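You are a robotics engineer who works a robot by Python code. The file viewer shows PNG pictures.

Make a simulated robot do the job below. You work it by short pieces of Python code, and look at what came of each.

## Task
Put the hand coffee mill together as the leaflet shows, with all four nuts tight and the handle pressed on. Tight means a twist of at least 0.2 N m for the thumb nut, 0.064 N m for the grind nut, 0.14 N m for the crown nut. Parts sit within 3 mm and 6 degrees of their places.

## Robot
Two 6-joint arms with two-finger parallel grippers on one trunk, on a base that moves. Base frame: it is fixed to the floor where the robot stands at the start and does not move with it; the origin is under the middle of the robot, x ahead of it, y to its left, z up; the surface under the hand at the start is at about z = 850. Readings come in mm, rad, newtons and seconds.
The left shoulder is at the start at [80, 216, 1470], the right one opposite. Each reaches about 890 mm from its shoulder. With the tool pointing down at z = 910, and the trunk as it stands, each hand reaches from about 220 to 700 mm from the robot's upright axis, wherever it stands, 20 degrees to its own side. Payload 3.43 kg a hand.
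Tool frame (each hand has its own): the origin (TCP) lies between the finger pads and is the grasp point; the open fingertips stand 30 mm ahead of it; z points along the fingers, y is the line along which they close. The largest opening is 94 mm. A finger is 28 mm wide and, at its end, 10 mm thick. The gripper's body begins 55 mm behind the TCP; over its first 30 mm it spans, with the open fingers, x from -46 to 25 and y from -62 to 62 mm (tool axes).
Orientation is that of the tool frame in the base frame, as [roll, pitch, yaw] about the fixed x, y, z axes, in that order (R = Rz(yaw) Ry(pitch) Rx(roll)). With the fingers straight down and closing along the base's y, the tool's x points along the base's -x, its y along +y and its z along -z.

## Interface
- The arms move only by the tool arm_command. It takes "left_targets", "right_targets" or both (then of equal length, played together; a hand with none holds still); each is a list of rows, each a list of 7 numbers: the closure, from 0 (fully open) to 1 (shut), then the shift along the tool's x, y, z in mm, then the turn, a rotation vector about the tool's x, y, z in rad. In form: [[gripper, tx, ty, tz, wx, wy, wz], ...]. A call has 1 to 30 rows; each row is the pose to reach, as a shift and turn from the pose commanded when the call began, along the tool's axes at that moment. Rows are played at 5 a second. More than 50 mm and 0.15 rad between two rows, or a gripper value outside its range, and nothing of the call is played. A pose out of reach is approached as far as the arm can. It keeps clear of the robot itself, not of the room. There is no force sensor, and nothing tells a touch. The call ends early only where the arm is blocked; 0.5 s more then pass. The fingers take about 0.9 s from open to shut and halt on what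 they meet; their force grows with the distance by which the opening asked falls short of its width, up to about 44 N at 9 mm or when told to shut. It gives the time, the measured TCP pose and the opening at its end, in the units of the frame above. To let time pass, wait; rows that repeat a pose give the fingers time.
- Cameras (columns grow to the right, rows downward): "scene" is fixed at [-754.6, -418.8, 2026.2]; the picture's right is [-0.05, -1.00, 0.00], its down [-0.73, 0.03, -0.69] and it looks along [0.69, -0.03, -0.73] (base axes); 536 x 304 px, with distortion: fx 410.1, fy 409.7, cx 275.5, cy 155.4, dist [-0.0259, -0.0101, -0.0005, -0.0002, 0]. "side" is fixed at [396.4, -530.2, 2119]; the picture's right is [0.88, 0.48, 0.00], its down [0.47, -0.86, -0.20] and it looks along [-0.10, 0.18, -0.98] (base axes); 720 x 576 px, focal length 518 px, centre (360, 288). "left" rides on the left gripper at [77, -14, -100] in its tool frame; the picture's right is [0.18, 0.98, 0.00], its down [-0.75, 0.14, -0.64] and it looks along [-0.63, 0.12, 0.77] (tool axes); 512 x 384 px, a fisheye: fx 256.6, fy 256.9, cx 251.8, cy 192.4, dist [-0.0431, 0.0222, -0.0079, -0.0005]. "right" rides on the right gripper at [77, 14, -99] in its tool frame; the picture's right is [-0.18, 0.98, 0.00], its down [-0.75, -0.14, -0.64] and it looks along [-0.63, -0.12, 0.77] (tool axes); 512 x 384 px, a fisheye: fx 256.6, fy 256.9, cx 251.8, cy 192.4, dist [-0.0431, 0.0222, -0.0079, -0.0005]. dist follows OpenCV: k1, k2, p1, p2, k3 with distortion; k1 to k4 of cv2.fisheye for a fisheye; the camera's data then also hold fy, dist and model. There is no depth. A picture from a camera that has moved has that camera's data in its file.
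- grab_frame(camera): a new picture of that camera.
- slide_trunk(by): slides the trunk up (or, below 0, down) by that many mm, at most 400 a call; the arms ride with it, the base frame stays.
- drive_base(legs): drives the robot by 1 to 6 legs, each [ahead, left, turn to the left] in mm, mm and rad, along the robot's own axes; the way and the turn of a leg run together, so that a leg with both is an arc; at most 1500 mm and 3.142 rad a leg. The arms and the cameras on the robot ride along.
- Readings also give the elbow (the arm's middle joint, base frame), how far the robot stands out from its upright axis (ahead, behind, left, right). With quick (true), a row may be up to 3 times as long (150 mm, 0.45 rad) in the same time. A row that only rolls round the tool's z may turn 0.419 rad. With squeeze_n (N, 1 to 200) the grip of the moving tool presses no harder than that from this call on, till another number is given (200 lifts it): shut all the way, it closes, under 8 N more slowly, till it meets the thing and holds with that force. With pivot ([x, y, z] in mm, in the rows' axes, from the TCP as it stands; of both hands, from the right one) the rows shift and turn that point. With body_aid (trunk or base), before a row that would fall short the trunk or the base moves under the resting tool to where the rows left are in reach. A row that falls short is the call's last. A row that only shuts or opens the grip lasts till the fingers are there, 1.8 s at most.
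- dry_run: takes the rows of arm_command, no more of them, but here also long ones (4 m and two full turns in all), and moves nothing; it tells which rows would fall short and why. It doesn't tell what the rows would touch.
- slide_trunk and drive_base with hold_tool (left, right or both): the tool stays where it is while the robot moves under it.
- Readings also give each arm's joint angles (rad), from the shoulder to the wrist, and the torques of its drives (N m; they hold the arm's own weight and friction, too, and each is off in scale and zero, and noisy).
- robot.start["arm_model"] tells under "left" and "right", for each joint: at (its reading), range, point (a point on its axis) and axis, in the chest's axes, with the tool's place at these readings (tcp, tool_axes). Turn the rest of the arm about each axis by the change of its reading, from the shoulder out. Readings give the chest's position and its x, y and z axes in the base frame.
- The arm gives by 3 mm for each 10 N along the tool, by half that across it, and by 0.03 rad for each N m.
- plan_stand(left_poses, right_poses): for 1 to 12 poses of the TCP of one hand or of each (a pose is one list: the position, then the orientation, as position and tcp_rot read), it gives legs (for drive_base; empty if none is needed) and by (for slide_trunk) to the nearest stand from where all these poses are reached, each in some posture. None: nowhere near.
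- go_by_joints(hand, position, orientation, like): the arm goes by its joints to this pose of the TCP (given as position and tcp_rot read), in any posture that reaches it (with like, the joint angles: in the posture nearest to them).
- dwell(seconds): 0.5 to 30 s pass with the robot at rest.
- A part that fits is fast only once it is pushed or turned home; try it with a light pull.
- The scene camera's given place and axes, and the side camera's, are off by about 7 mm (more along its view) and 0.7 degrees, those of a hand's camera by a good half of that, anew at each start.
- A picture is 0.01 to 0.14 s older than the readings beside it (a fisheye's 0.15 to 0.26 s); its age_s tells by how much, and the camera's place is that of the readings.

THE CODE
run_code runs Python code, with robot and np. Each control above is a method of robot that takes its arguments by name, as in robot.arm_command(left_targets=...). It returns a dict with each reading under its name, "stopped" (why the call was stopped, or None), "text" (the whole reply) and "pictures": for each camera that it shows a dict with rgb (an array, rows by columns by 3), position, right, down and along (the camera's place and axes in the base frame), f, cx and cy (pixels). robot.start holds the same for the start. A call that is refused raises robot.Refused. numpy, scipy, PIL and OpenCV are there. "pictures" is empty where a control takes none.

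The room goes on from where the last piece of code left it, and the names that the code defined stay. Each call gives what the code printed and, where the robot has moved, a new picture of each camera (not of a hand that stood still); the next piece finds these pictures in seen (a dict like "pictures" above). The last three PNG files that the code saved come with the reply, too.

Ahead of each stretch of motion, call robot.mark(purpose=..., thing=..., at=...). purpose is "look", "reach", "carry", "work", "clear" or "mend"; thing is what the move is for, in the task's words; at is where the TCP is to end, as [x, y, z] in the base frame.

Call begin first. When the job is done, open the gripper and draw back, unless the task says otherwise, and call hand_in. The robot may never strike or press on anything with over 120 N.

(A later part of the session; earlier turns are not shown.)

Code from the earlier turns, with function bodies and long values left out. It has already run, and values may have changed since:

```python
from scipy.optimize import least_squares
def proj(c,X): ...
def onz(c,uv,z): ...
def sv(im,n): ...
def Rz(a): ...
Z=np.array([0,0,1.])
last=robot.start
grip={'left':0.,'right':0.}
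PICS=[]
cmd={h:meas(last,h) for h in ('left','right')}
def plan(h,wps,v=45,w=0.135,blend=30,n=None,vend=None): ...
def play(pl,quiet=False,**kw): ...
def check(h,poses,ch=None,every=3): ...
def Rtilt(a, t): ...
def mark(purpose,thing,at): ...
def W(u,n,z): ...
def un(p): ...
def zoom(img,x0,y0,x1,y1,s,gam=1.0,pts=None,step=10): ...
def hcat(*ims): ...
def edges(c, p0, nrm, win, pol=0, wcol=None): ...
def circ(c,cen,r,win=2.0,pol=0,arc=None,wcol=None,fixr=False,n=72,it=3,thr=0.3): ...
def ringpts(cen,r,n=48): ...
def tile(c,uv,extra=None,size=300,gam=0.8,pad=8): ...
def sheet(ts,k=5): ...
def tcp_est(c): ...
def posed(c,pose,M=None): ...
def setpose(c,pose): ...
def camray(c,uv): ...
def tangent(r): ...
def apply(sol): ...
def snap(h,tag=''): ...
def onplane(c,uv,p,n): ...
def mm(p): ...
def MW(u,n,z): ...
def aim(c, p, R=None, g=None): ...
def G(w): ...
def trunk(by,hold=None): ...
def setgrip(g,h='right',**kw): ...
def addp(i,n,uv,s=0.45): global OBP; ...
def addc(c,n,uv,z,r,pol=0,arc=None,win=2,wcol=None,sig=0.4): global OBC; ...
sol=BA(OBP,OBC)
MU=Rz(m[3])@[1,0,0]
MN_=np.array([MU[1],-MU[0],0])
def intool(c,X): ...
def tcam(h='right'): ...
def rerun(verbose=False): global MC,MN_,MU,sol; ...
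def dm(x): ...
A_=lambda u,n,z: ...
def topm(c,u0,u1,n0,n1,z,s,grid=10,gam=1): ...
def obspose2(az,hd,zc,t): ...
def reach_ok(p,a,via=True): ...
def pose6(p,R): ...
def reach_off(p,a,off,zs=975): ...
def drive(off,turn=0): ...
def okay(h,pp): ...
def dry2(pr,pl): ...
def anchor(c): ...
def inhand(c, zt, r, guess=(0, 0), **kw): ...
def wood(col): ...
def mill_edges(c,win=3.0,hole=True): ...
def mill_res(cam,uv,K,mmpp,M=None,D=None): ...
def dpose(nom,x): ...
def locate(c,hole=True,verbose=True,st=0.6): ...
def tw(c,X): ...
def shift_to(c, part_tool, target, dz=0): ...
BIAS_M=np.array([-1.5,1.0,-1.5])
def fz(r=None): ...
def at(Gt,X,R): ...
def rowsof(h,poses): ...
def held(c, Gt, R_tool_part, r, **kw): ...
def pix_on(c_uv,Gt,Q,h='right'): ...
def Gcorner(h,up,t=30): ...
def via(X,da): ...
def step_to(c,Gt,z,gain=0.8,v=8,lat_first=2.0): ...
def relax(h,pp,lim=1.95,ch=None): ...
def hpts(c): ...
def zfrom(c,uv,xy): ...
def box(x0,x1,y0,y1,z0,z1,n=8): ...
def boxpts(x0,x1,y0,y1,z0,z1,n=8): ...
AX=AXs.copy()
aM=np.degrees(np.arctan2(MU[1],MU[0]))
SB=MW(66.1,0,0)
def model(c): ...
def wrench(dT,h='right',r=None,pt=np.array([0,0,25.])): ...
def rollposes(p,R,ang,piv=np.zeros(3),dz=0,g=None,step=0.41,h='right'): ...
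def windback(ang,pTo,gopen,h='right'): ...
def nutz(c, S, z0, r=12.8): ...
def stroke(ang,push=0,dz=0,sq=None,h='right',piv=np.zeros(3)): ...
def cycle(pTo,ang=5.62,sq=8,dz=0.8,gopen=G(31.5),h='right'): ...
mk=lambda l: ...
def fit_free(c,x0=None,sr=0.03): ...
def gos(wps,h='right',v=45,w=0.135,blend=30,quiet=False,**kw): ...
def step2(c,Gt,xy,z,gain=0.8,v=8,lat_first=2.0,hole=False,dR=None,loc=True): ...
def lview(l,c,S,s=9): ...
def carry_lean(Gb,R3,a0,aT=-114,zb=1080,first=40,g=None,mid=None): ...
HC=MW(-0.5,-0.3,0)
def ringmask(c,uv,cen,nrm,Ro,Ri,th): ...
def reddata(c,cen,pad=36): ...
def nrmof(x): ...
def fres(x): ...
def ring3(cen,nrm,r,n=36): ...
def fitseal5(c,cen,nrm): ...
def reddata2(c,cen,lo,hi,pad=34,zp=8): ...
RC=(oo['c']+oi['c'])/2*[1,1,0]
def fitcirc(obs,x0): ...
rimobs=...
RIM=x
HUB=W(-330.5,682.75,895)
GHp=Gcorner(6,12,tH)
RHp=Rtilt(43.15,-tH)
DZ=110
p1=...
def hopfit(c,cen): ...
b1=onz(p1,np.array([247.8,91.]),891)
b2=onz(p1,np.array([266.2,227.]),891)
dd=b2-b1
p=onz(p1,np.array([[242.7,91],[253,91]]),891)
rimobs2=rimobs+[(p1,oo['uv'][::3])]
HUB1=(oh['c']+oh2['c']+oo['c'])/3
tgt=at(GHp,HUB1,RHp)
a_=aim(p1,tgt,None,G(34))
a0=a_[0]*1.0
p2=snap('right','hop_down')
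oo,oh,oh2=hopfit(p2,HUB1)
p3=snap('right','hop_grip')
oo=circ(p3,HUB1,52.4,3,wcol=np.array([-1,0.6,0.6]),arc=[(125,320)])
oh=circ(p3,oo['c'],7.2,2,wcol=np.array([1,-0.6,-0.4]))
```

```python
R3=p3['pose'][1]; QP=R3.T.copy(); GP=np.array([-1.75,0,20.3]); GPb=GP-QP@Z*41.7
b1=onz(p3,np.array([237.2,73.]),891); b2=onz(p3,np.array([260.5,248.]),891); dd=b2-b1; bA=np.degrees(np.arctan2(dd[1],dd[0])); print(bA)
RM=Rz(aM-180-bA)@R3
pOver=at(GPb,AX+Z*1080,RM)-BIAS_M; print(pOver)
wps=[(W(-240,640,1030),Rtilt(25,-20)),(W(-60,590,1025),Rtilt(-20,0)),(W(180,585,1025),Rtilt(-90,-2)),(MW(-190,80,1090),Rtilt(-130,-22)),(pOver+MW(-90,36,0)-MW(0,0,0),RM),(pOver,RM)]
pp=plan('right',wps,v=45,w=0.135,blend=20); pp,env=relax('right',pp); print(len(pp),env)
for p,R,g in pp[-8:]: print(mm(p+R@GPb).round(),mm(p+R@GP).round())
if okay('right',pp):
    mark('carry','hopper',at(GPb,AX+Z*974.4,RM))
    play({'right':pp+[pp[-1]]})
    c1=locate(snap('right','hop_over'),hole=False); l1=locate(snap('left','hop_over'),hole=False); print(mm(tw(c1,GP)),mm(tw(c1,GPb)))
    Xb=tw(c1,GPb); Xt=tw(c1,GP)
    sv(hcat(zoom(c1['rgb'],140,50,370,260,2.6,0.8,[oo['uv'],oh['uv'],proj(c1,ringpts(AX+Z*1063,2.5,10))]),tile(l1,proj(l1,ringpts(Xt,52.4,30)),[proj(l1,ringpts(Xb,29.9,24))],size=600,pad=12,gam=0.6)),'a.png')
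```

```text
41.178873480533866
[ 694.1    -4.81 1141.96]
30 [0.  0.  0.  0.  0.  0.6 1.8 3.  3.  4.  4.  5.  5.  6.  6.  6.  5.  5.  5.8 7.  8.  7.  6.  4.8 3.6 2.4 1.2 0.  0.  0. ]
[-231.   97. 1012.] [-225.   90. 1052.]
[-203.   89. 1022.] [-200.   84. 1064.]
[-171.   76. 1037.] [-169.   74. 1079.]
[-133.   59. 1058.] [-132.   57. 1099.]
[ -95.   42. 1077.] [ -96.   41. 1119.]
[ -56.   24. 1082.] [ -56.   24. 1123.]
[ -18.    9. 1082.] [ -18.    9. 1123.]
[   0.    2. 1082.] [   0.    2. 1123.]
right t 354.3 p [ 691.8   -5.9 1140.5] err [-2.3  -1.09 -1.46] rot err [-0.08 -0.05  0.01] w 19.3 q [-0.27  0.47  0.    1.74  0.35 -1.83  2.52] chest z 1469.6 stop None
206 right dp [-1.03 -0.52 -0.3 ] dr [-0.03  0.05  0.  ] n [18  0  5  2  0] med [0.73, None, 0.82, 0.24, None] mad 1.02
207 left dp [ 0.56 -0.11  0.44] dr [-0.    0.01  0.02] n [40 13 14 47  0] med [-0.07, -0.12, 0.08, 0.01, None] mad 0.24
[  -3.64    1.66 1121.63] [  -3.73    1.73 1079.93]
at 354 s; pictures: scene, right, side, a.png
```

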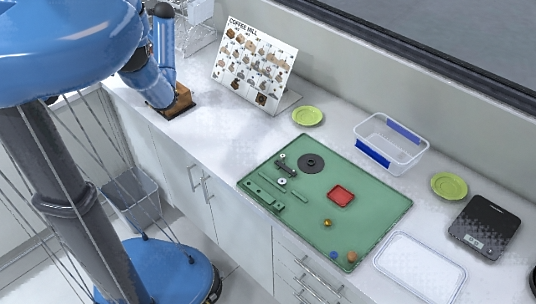

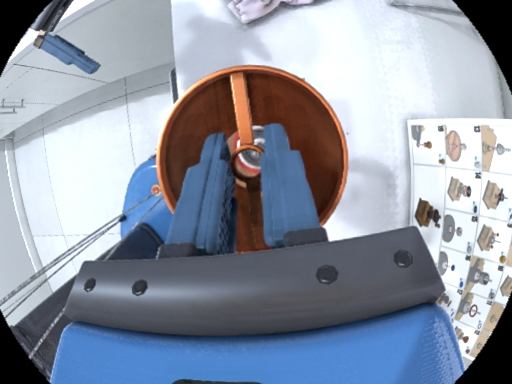

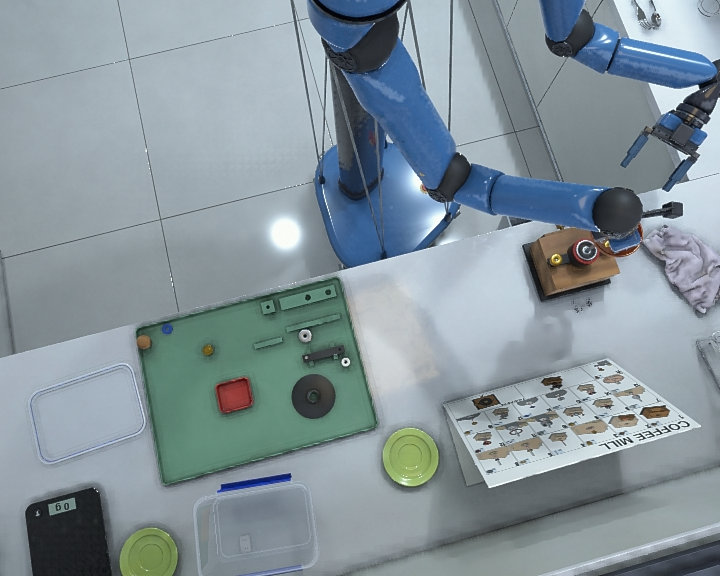

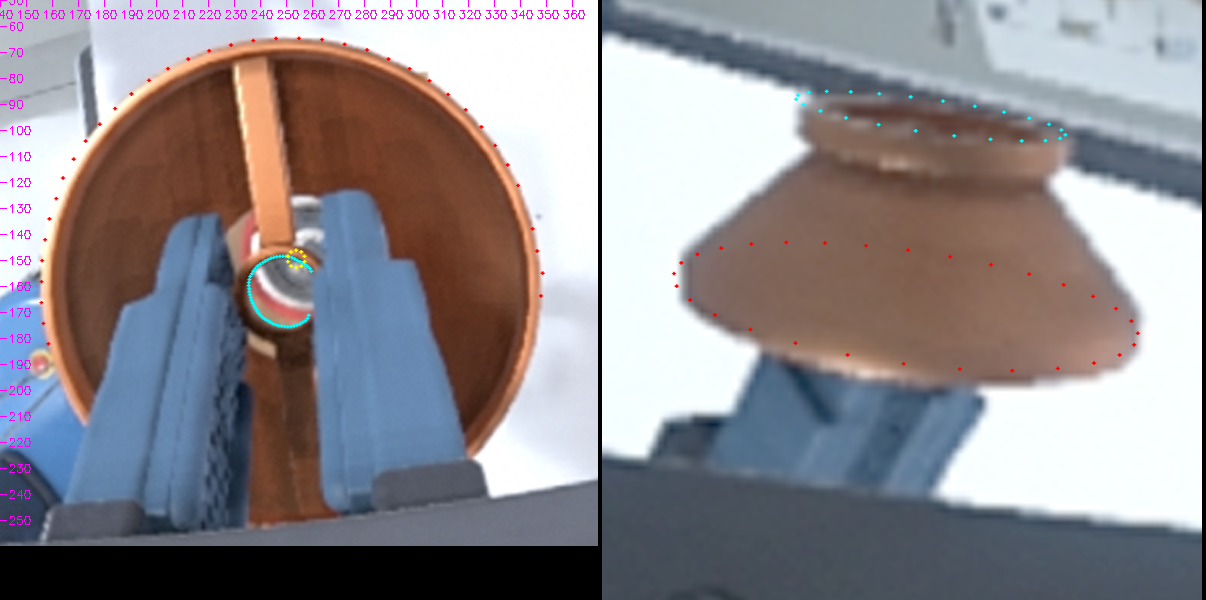

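```python
setpose(c1,tcp_est(c1)); print(mm(tw(c1,GP)))
T0=fz()
c2=step2(c1,GP,AX,1082,gain=0.85,v=16,lat_first=8,loc=False)
l2=locate(snap('left','hop_mid'),hole=False,verbose=False)
Xb=tw(c2,GPb); Xt=tw(c2,GP)
sv(hcat(zoom(c2['rgb'],215,115,285,195,8,0.7,[proj(c2,ringpts(AX+Z*1063,2.5,10)),proj(c2,ringpts(RC+Z*978.4,24,40)),proj(c2,ringpts(AX+Z*977,9.5,20))]),tile(l2,proj(l2,ringpts(Xt,52.4,30)),[proj(l2,ringpts(Xb,29.9,24))],size=600,pad=12,gam=0.6)),'a.png')
```

```text
[  -2.51    1.99 1121.93]
off [ 0.31 -0.11] z 1081.84 F [-0.6 -0.4  0.9] raw z 1081.8 cmd z 1083.3
at 355 s; pictures: scene, right, side, a.png
```

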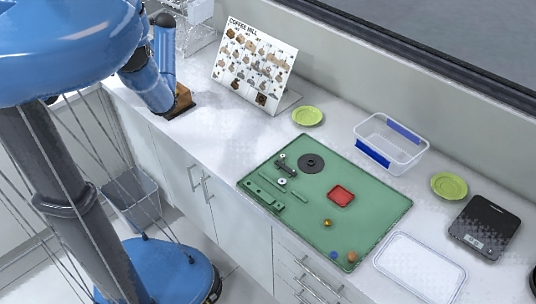

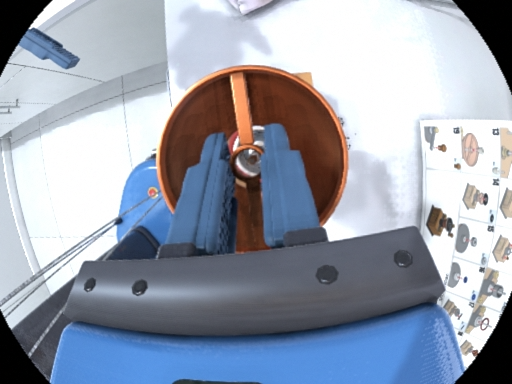

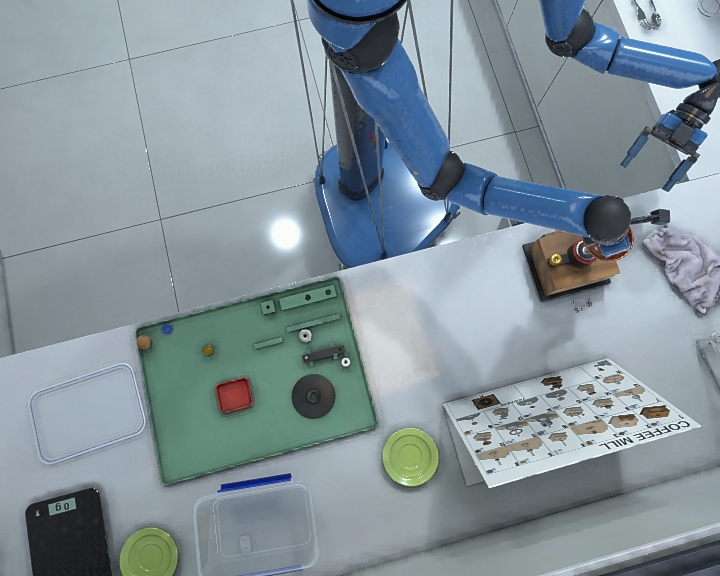

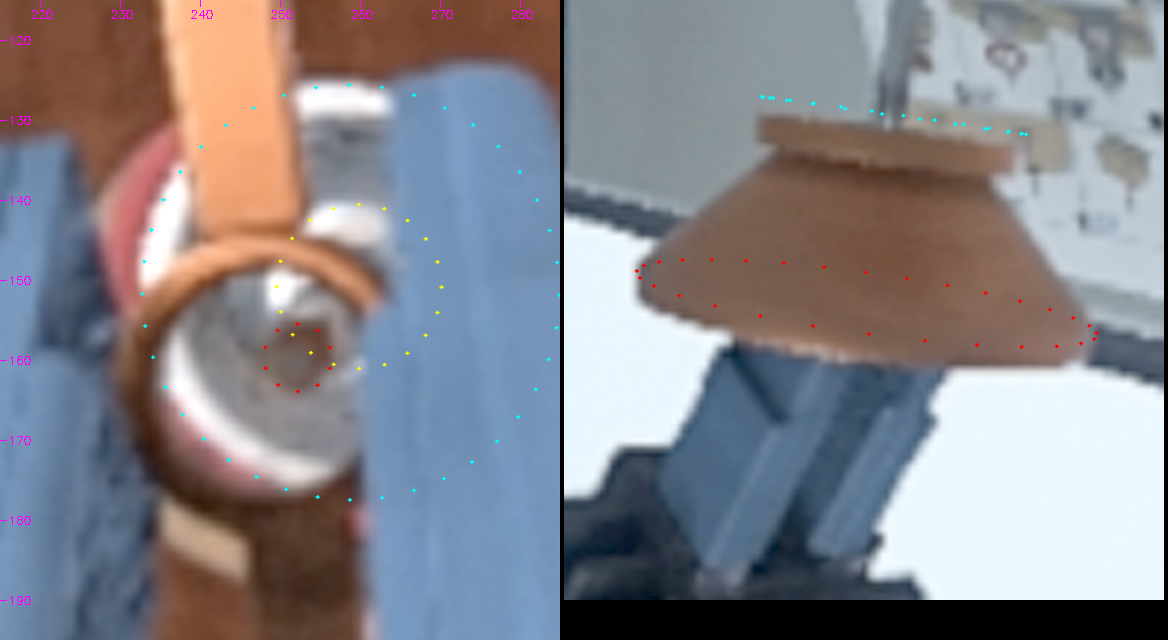

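```python
c3=step2(c2,GP,RC,1022,gain=0.3,v=16,lat_first=8,loc=False)
l3=locate(snap('left','hop_low'),hole=False,verbose=True)
Xb=tw(c3,GPb); Xt=tw(c3,GP)
sv(hcat(zoom(c3['rgb'],215,115,285,205,7,0.7,[proj(c3,ringpts(AX+Z*1063,2.5,10)),proj(c3,ringpts(RC+Z*978.4,20.5,40)),proj(c3,ringpts(AX+Z*1025,4,20))]),zoom(l3['rgb'],185,85,280,150,8,0.6,[proj(l3,ringpts(Xt,52.4,30)),proj(l3,ringpts(Xb,29.9,24)),proj(l3,ringpts(RC+Z*978.4,24,24))])),'a.png')
print(fz()-T0)
```

```text
off [ 1.91 -0.15] z 1021.83 F [ 0.1  0.1 -0.1] raw z 1021.8 cmd z 1023.4
211 left dp [ 0.33 -0.77  0.7 ] dr [0.02 0.03 0.01] n [36 12 14 47  0] med [-0.02, -0.05, 0.18, -0.0, None] mad 0.22
[-0.27 -0.91  0.11  0.59 -0.03  0.01  0.03]
at 357 s; pictures: scene, right, side, a.png
```

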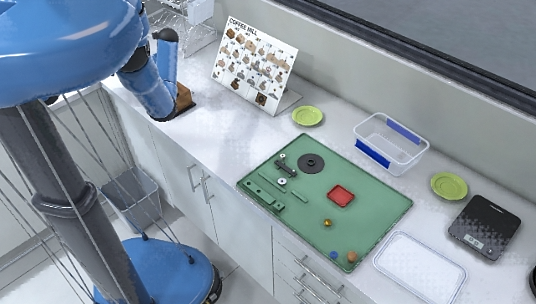

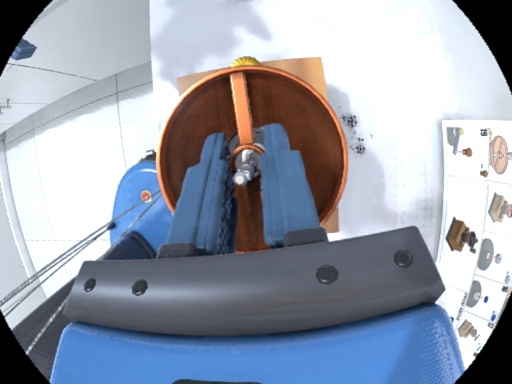

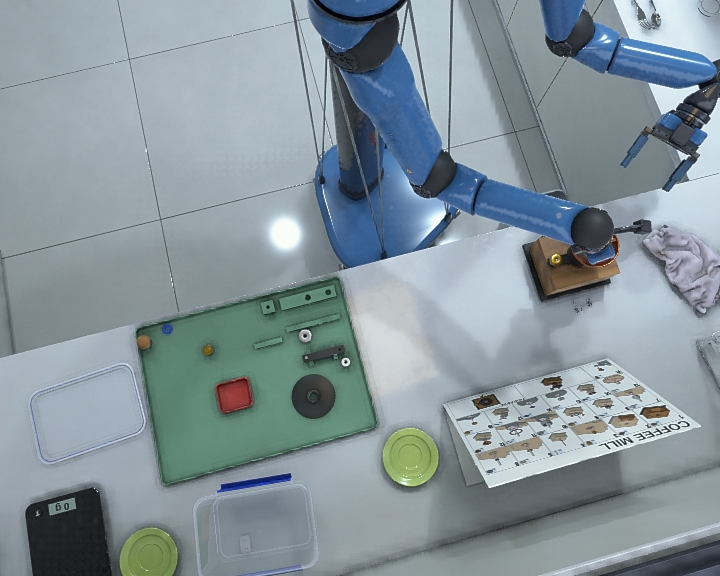

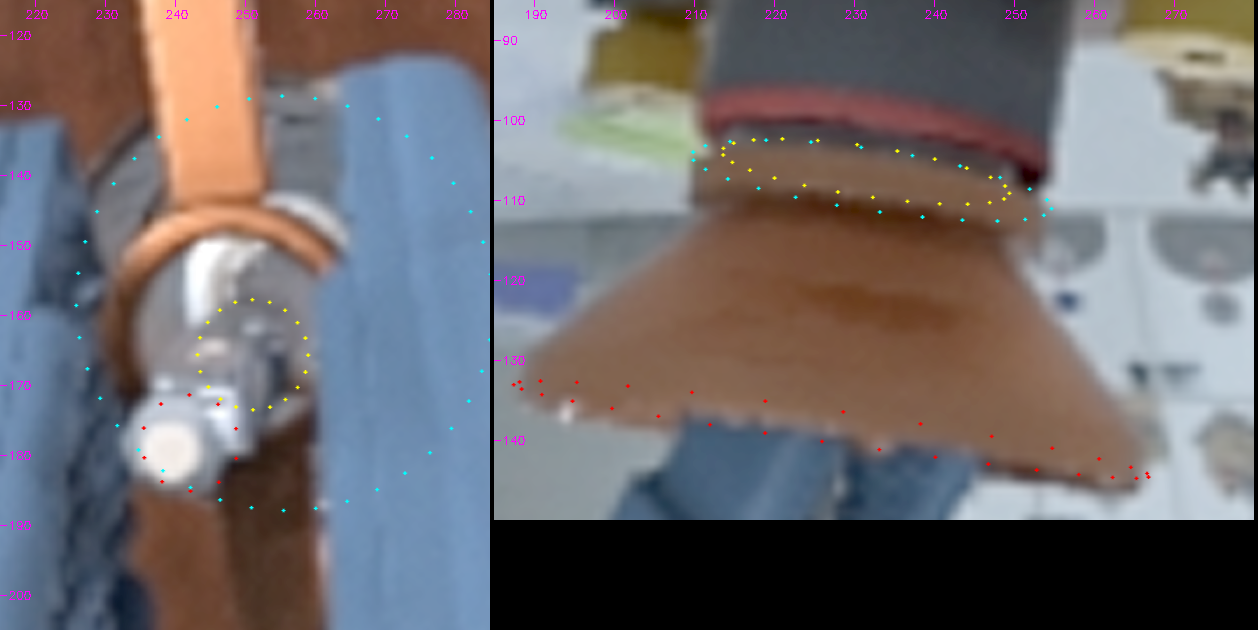

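```python
c3b=snap('right','hop_low2'); 
uv,K,mp=mill_edges(c3b,3.5,False)
rad=np.linalg.norm(uv-np.array([252,160]),axis=1)
keep=(np.linalg.norm(onplane(tcam(),uv,GP,QP@Z)-GP,axis=1)>56)&(uv[:,1]<232)
def loc_sub(c,keepf,st=0.8):
    nom=tcp_est(c); x=np.zeros(6); setpose(c,nom)
    for win in (3.5,2.2):
        uv,K,mp=mill_edges(c,win,False); k=keepf(uv); uv,K,mp=uv[k],K[k],mp[k]
        f=lambda x: np.r_[mill_res(posed(c,dpose(nom,x)),uv,K,mp)/0.6,x[:3]/st,x[3:]/200/0.0012]
        rho=lambda x: (lambda r: np.r_[np.sign(r[:-6])*np.sqrt(np.log1p(r[:-6]**2)),r[-6:]])(f(x))
        x=least_squares(rho,x).x; setpose(c,dpose(nom,x))
    r=f(x)[:-6]*0.6; print('dp',x[:3].round(2),np.bincount(K,minlength=4),'mad %.2f'%np.median(np.abs(r))); c['uvfit']=uv; return c
kf=lambda uv:(np.linalg.norm(onplane(tcam(),uv,GP,QP@Z)-GP,axis=1)>55.5)&(uv[:,1]<232)
loc_sub(c3b,kf); print(mm(tw(c3b,GP))-mm(RC),mm(tw(c3b,GPb))-mm(RC))
sv(zoom(c3b['rgb'],150,45,360,245,4.5,0.8,[c3b['uvfit'],proj(c3b,ringpts(AX+Z*1063,2.5,10)),proj(c3b,ringpts(AX+Z*977,9.5,20)),proj(c3b,ringpts(SB+Z*961,12.3,24))]),'a.png')
# silhouettes in the left view
l3b=locate(snap('left','hop_low2'),hole=False,verbose=False)
v=(RC-l3b['position'])*[1,1,0]; v/=np.linalg.norm(v); s=np.cross(v,Z)
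def sil(l,cen,r,zs,win=2.5):
    out=[]
    for sg in (1,-1):
        P0=np.array([cen*[1,1,0]+Z*z+sg*s*r for z in zs]); tt,st_,ok=edges(l,P0,np.tile(sg*s,(len(zs),1)),win); out.append(np.median(tt)); 
    return 'shift %.2f r %.2f'%((out[0]-out[1])/2,r+(out[0]+out[1])/2)
print(s@MU,s@MN_)
print('housing',sil(l3b,HC,29.8,np.arange(963,969,1.)),'seal',sil(l3b,RC,29.9,[972.5,973,973.5]),'collar',sil(l3b,RC,29.5,np.arange(982,985.1,1)),'lip',sil(l3b,RC,52.4,np.arange(1017,1021,1.)))
sv(zoom(l3b['rgb'],200,92,265,122,16,0.7),'b.png')
```

```text
dp [ 0.38 -0.47 -0.48] [24  0 13  3] mad 0.12
[   1.87    0.46 1021.35] [  1.82   0.56 979.65]
-0.6706480091620497 -0.7417757395648495
housing shift 0.60 r 30.24 seal shift -0.55 r 30.12 collar shift -0.96 r 29.46 lip shift -1.31 r 52.26
at 357 s; pictures: a.png, b.png
```

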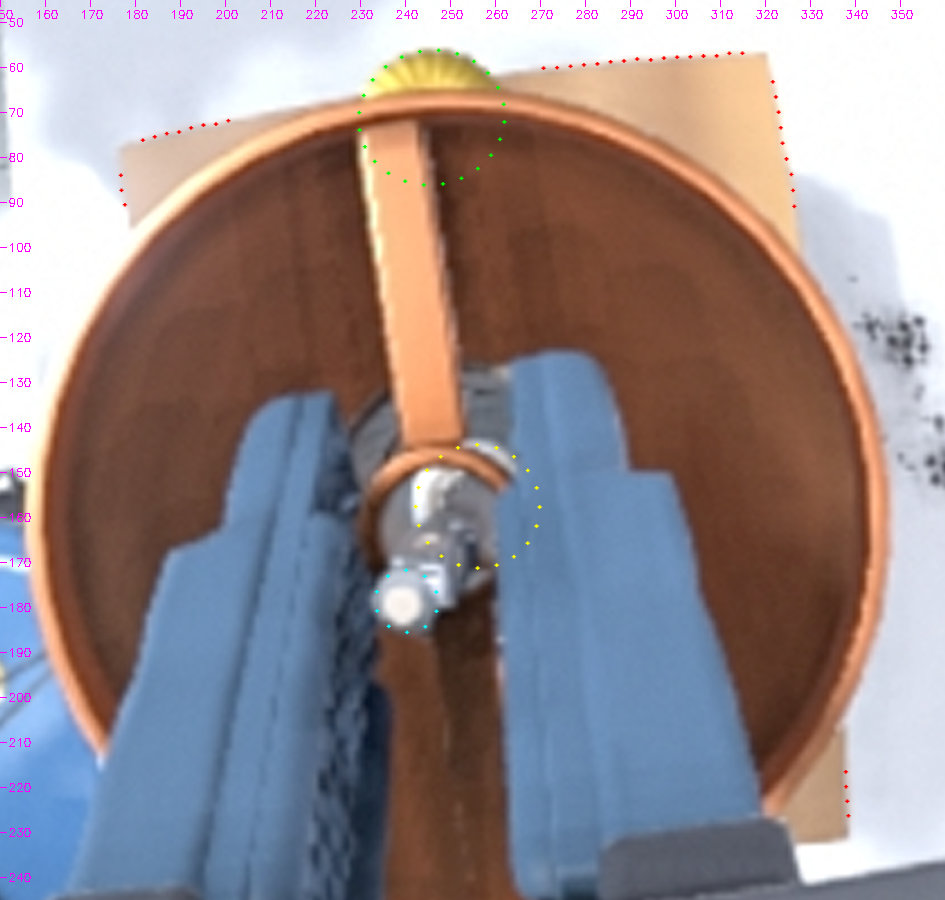

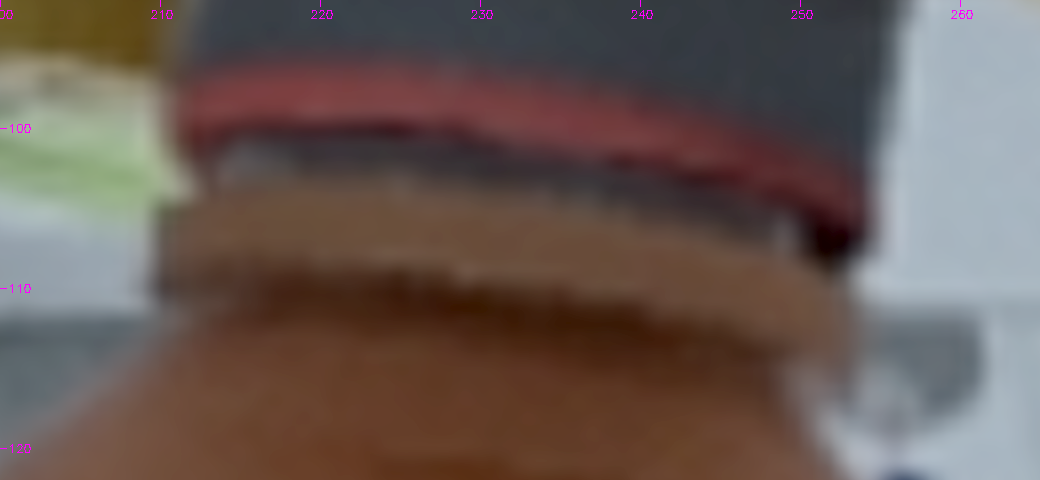

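```python
T0=fz()
base=cmd['right'][0]-(MU*1.7+MN_*0.45)*0.85
gos([(base-Z*0.5,),(base-Z*3.5,)],v=3,blend=1)
c4=loc_sub(snap('right','hop_in'),kf); print(mm(tw(c4,GPb))-mm(RC),wrench(fz()-T0),mm(cmd['right'][0]+cmd['right'][1]@GPb))
l4=locate(snap('left','hop_in'),hole=False,verbose=False)
o_=held(c4,GP,QP,52.5,win=2,wcol=np.array([-1,0.6,0.6]),arc=[(125,320)]); print(o_['tool'],o_['r'])
sv(zoom(l4['rgb'],200,92,265,122,16,0.7),'b.png')
```

```text
right t 358.0 p [ 692.1   -4.4 1036.1] err [-0.85 -1.48 -2.58] rot err [-0.16  0.03  0.01] w 19.3 q [-0.28  0.36  0.    1.55  0.33 -1.56  2.43] chest z 1469.6 stop None
dp [ 0.32  1.64 -0.1 ] [31  0 15  3] mad 0.10
[  0.4   -0.   975.05] [ 0.3 -0.  -0.4] [  0.89  -0.16 978.23]
[-2.36  0.41 19.98] 51.782641463506344
at 358 s; pictures: scene, right, side, b.png
```

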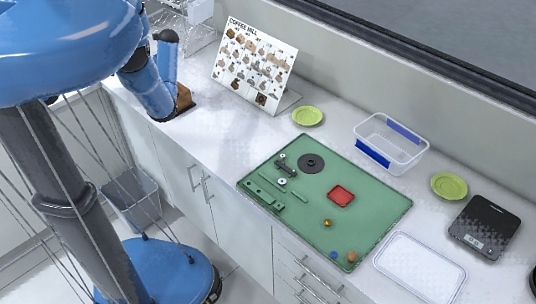

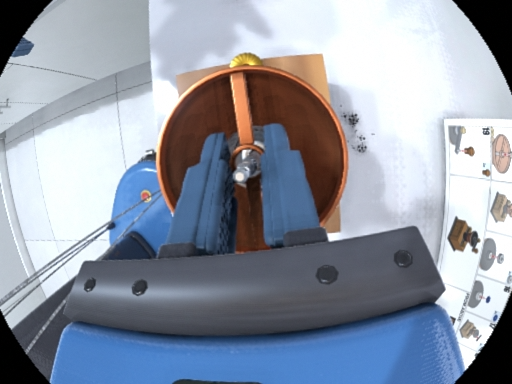

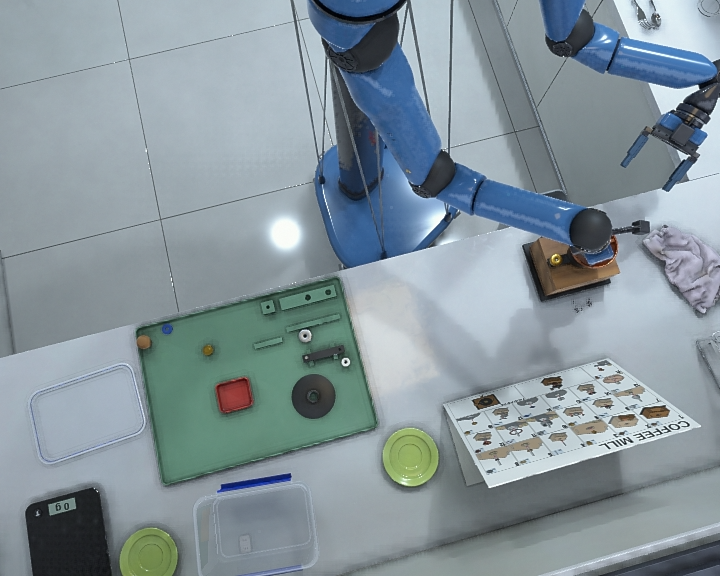

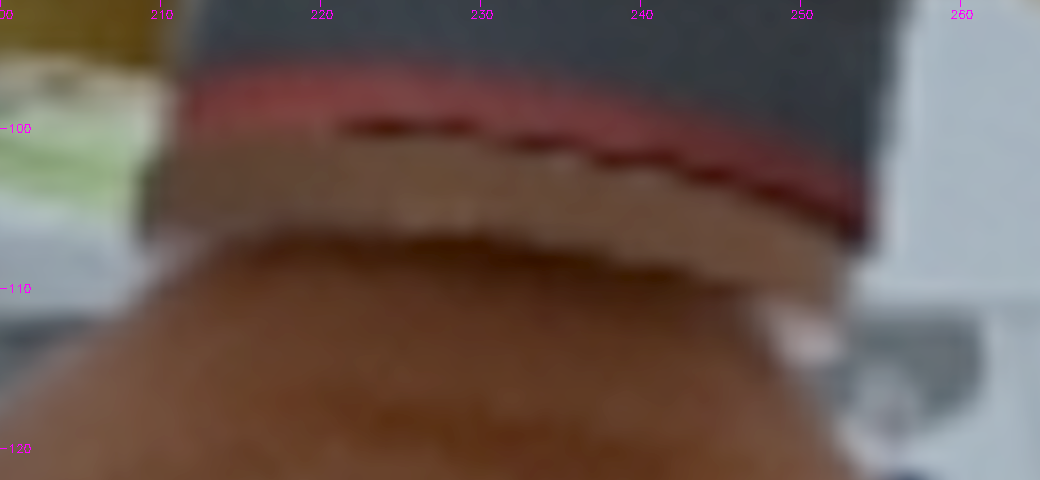

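```python
gos([(cmd['right'][0]-Z*3.6,)],v=3,blend=0)
c5=loc_sub(snap('right','hop_home'),kf); print(mm(tw(c5,GPb))-mm(RC),wrench(fz()-T0),mm(cmd['right'][0]+cmd['right'][1]@GPb))
l5=locate(snap('left','hop_home'),hole=False,verbose=False)
sv(zoom(l5['rgb'],180,85,280,150,10,0.7),'b.png')
```

```text
right t 358.7 p [ 691.9   -2.2 1036.6] err [-1.05  0.72  1.52] rot err [ 0.08 -0.21  0.07] w 19.3 q [-0.28  0.36  0.    1.55  0.34 -1.55  2.43] chest z 1470.1 stop None
dp [ 0.35 -0.31 -0.5 ] [31  0 15  4] mad 0.08
[  0.67   0.73 974.91] [0.9 1.8 6.9] [  0.89  -0.16 974.63]
at 359 s; pictures: scene, side, b.png
```

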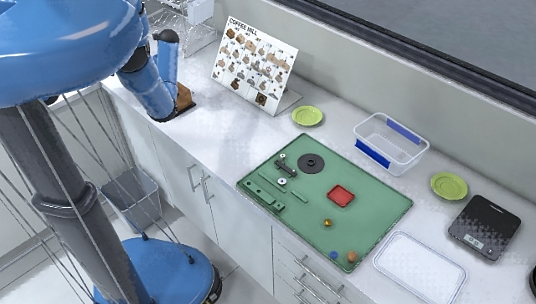

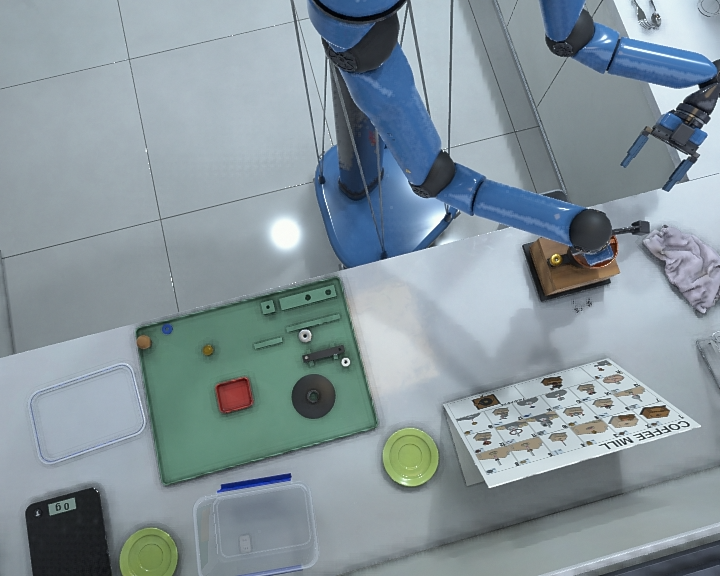

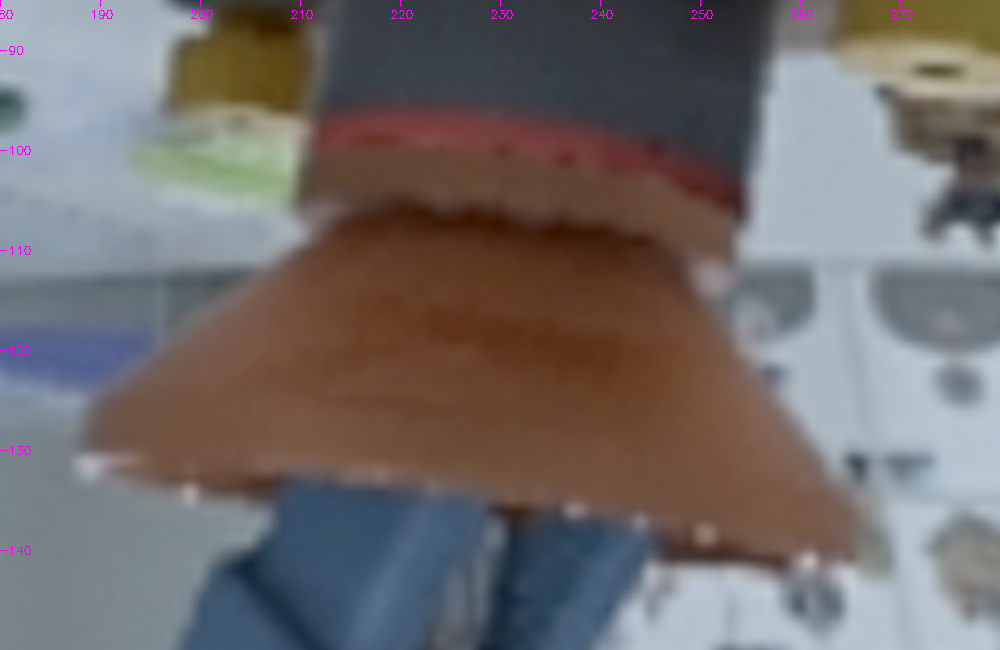

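```python
wb=sol['C']['white'][:3].copy(); print(un(wb),sol['C']['whiteh'])
ts=[]
for i in (113,111,187,189,57,59):
    c=PICS[i]; uv=proj(c,wb)
    if 10<uv[0]<500 and 5<uv[1]<255:
        ts.append(tile(c,proj(c,ringpts(wb,10.2,12)),[proj(c,ringpts(wb-Z*10,10.2,12)),proj(c,ringpts(wb*[1,1,0]+Z*853.3,6.8,12))],size=380,pad=22,gam=1.0)); print(i,un(c['position']))
sv(sheet(ts,3),'a.png')
sv(zoom(PICS[8]['rgb'],300,0,380,70,9,1.3,step=0)[::-1,::-1],'b.png')
```

```text
[-83.01 575.26 873.7 ] [ 328.37 -479.7   873.77    4.  ]
113 [-139.2   638.02  982.02]
111 [-133.59  634.28 1013.49]
187 [-268.09  537.69 1027.76]
189 [-266.53  537.52 1003.87]
57 [ -84.04  478.31 1024.95]
59 [-79.95 480.17 999.81]
at 359 s; pictures: a.png, b.png
```

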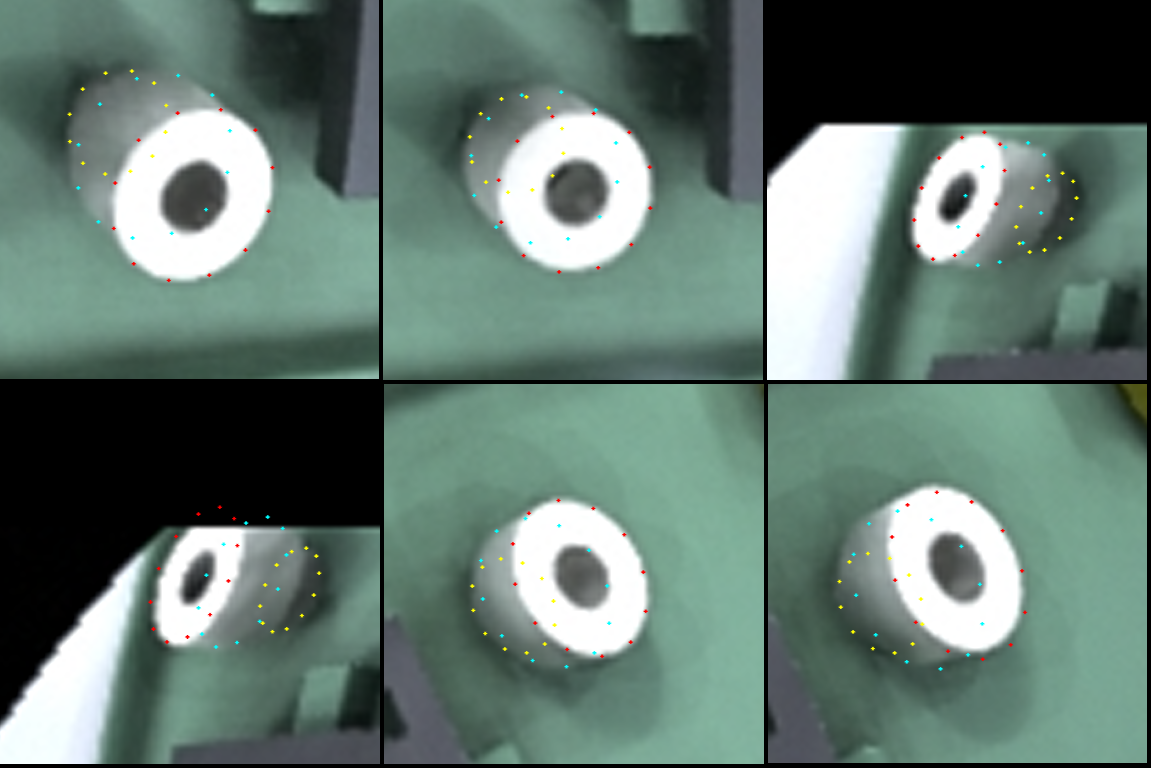

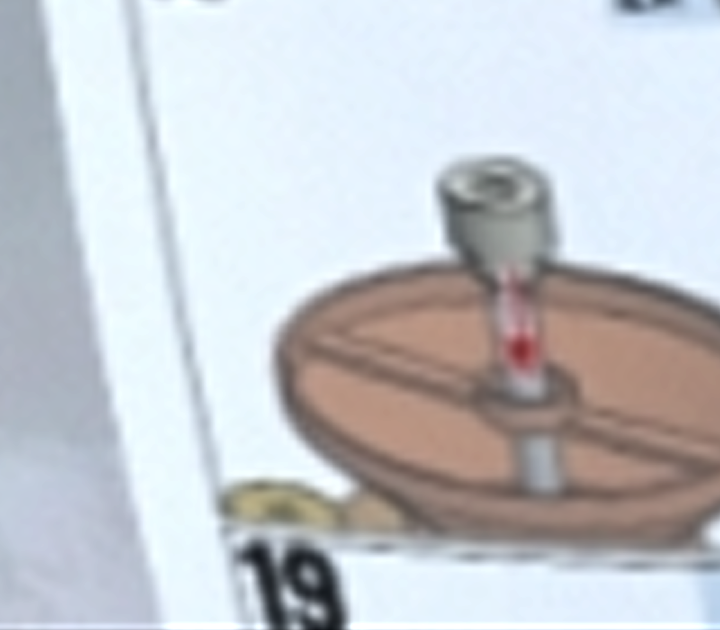

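```python
p0,R0=cmd['right']; gs=grip['right']; grip['right']=G(34)
aW=152; RW=Rtilt(aW,-28); GWb=Gcorner(5.5,10.5,28); pW=at(GWb,wb,RW); pHov=pW+Z*34
back=-R0[:,2]
wps=[(p0+back*42,R0,G(34)),(p0+back*46-MU*90+MN_*35,Rtilt(-140,-28),G(36)),(W(190,585,1020),Rtilt(-165,-28),G(38)),(pHov+W(75,5,28),Rtilt(-200,-28)),(pHov,RW)]
pr=plan('right',wps,v=42,w=0.135,blend=14); pr,env=relax('right',pr); pr.append(pr[-1]); print(len(pr),env)
for p,R,g in pr[:6]: print(mm(p+R@[-14,0,30]).round())
check('right',pr[-1:])
ok=okay('right',pr); grip['right']=gs
if ok:
    mark('clear','hopper',p0+back*42)
    play({'right':[(p0+Z*1.5,R0,G(30)),(p0+Z*2,R0,G(34)),(p0+Z*2,R0,G(34))]},quiet=True)
    mark('reach','white bush',pW)
    play({'right':pr})
    w1_=snap('right','white_hover'); l1=locate(snap('left','hop_done'),hole=False)
    o=circ(w1_,wb,10,3,pol=-1); oi=circ(w1_,o['c'],4.2,1.5,pol=1); print(un(o['c']),o['r'],o['rms'],un(oi['c']),oi['r'],intool(w1_,o['c']))
    sv(hcat(tile(w1_,o['uv'],[oi['uv']],size=450,pad=35),zoom(l1['rgb'],180,80,280,180,5,0.6,[proj(l1,ringpts(RC+Z*1016.6,52.4,24))])),'a.png')
```

```text
18 [0. 0. 0. 0. 0. 0. 0. 0. 0. 0. 0. 0. 0. 0. 0. 0. 0.]
[ -17.    0. 1025.]
[ -51.   11. 1040.]
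[ -89.   25. 1042.]
[-127.   40. 1040.]
[-164.   53. 1030.]
[-202.   67. 1020.]
0 [ 322. -476.  930.] q [ 1.06  0.02  1.67  0.36 -1.37  2.29] e 0.0 elb [ 160. -121. 1109.] wr [ 237. -431. 1111.]
right t 363.6 p [ 321.  -475.6  926.9] err [-0.9   0.65 -3.36] rot err [0.05 0.15 0.03] w 37.1 q [ 1.06  0.02  0.    1.67  0.36 -1.36  2.28] chest z 1469.9 stop None
219 left dp [ 0.1  -0.94  0.89] dr [0.02 0.01 0.01] n [37 15 15 46  0] med [0.03, 0.11, 0.15, 0.06, None] mad 0.24
[-82.81 575.41 873.7 ] 10.141870265956438 0.13189152965629988 [-82.69 575.26 873.7 ] 4.183681755377773 [-18.12  -1.11  51.7 ]
at 364 s; pictures: scene, right, side, a.png
```

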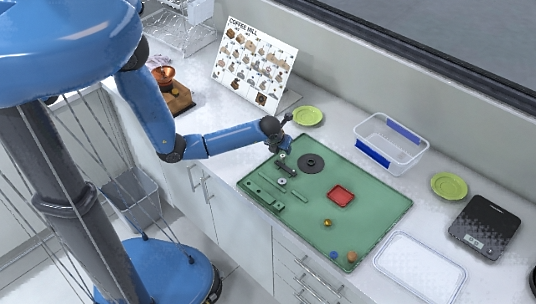

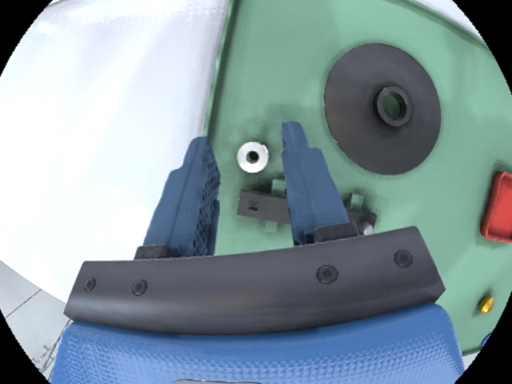

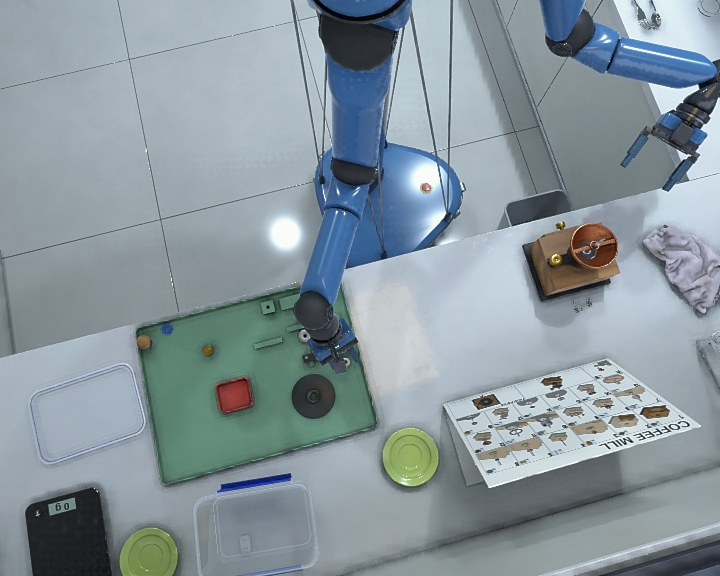

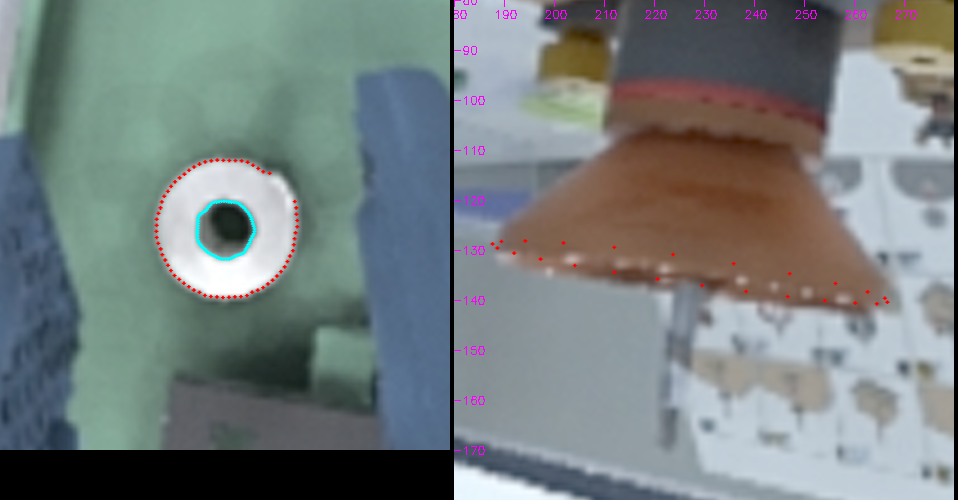

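```python
tgt=at(GWb,(o['c']+oi['c'])/2,RW); a_=aim(w1_,tgt,None,G(31))
a0=a_[0]*1.0; a0[:2]=0.7*a0[:2]+0.3*cmd['right'][0][:2]
gos([(a0+Z*16,None,G(33)),(a0-Z*0.5,None,G(31))],v=14,blend=5)
w2_=snap('right','white_down')
o=circ(w2_,wb,10,3,pol=-1); oi=circ(w2_,o['c'],4.2,1.5,pol=1); print(un(o['c']),o['r'],oi['r'],intool(w2_,o['c']),GWb)
sv(tile(w2_,o['uv'],[oi['uv']],size=450,pad=35),'a.png')
```

```text
right t 365.4 p [ 321.5 -477.5  895.5] err [-1.31 -1.66 -2.65] rot err [0.05 0.15 0.14] w 31.1 q [ 1.06  0.03  0.    1.56  0.37 -1.27  2.25] chest z 1469.9 stop None
[-82.7  574.77 873.7 ] 10.097636638001262 4.26735861307908 [-5.23 -1.42 23.11] [-4.21  0.   23.31]
at 365 s; pictures: scene, right, side, a.png
```

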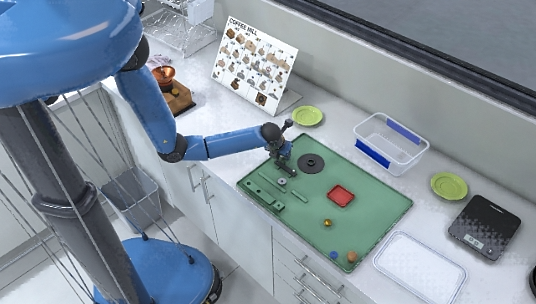

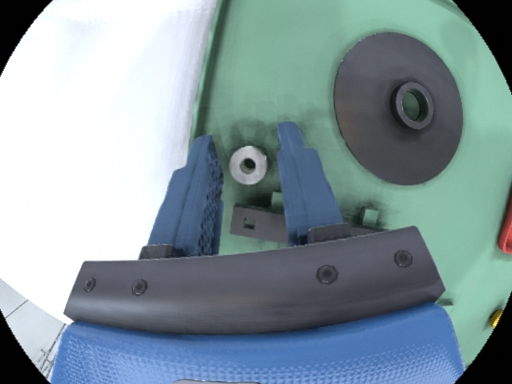

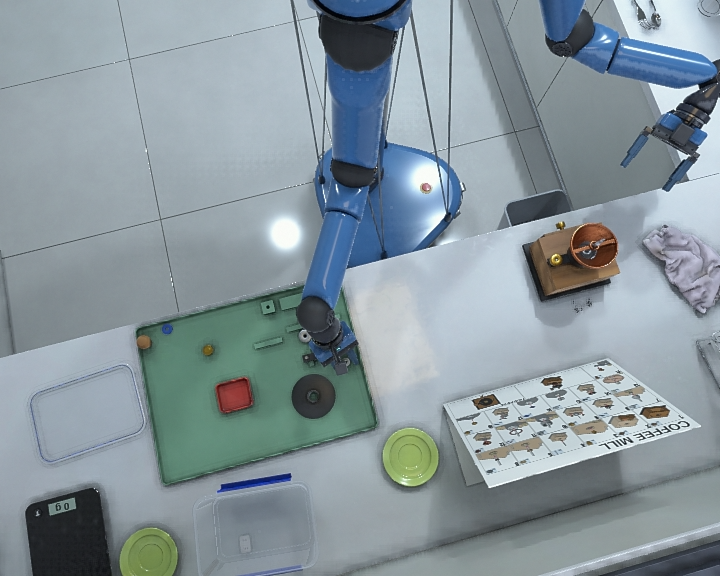

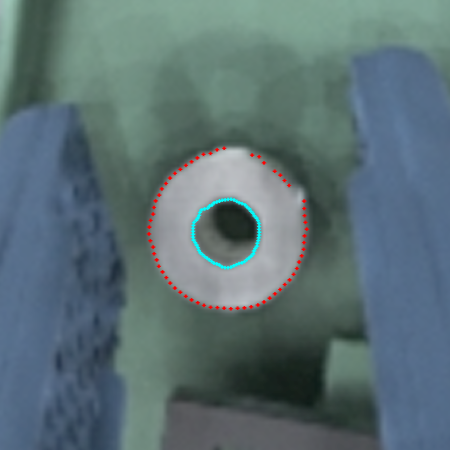

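```python
p_=cmd['right'][0]+cmd['right'][1]@np.array([-0.4,-1.3,0])
play({'right':[(p_,cmd['right'][1],G(29)),(p_,cmd['right'][1],1.0)]},squeeze_n=20)
w3_=snap('right','white_grip')
oi=circ(w3_,o['c'],4.2,2,pol=1); o=circ(w3_,oi['c'],10,1.5,pol=-1,arc=[(110,195),(290,375)]); print(intool(w3_,oi['c']),oi['r'],intool(w3_,o['c']),o['r'])
R3=w3_['pose'][1]; QW=R3.T.copy(); GWt=intool(w3_,oi['c']); GWu=GWt-QW@Z*20.5
RM=Rz(-114-aW+360)@R3; pOver=at(GWu,AX+Z*1074,RM)-BIAS_M
p0=cmd['right'][0]
wps=[(p0+Z*42,Rtilt(156,-28)),(W(180,590,1020),Rtilt(200,-28)),(MW(-170,75,1095),Rtilt(238,-28)),(pOver+MW(-62,28,4)-MW(0,0,0),RM),(pOver,RM)]
pp=plan('right',wps,v=42,w=0.135,blend=20); pp,env=relax('right',pp); print(len(pp),env)
for p,R,g in pp[-6:]: print(mm(p+R@GWu).round())
if last['right_width']>15 and okay('right',pp):
    mark('carry','white bush',at(GWt,AX+Z*1029,RM))
    play({'right':pp+[pp[-1]]})
    c1=snap('right','white_over'); l1=locate(snap('left','white_over'),hole=False); print(mm(tw(c1,GWu)))
    oh=held(c1,GWt,QW,4.2,win=1.5,pol=1); print(oh['tool'],oh['r'])
    sv(hcat(zoom(c1['rgb'],190,100,320,220,5,0.8,[oh['uv'],proj(c1,ringpts(AX+Z*1063,2.5,10)),proj(c1,ringpts(RC+Z*1016.6,52.4,40))]),zoom(l1['rgb'],200,150,250,205,11,0.6,[proj(l1,ringpts(tw(c1,GWu),6.8,12)),proj(l1,ringpts(AX+Z*1063,2.5,8))])),'a.png')
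```

```text
right t 366.5 p [ 321.6 -475.3  896.3] err [-1.51 -0.77 -1.66] rot err [0.05 0.15 0.14] w 18.1 q [ 1.06  0.02  0.    1.57  0.37 -1.27  2.25] chest z 1470.0 stop None
[-2.81  0.9  24.05] 2.885394448875809 [-3.59  0.45 23.64] 10.267633505074047
18 [0. 0. 0. 0. 0. 0. 0. 0. 0. 0. 0. 0. 1. 1. 1. 0. 0. 0.]
[-161.   73. 1051.]
[-124.   58. 1062.]
[ -87.   42. 1072.]
[ -51.   25. 1079.]
[ -16.   10. 1077.]
[   0.    2. 1076.]
right t 370.6 p [ 693.6   -5.4 1119.1] err [-1.71  1.35  0.51] rot err [ 0.06  0.02 -0.24] w 17.8 q [-0.24  0.52  0.    1.57  0.47 -1.87  2.15] chest z 1469.9 stop None
223 left dp [ 0.41 -0.46  0.5 ] dr [0.02 0.03 0.02] n [39 14 13 47  0] med [0.01, -0.05, 0.06, 0.08, None] mad 0.22
[   0.32    0.1  1076.51]
[-3.88 -0.42 23.49] 4.313974580482774
at 371 s; pictures: scene, right, side, a.png
```

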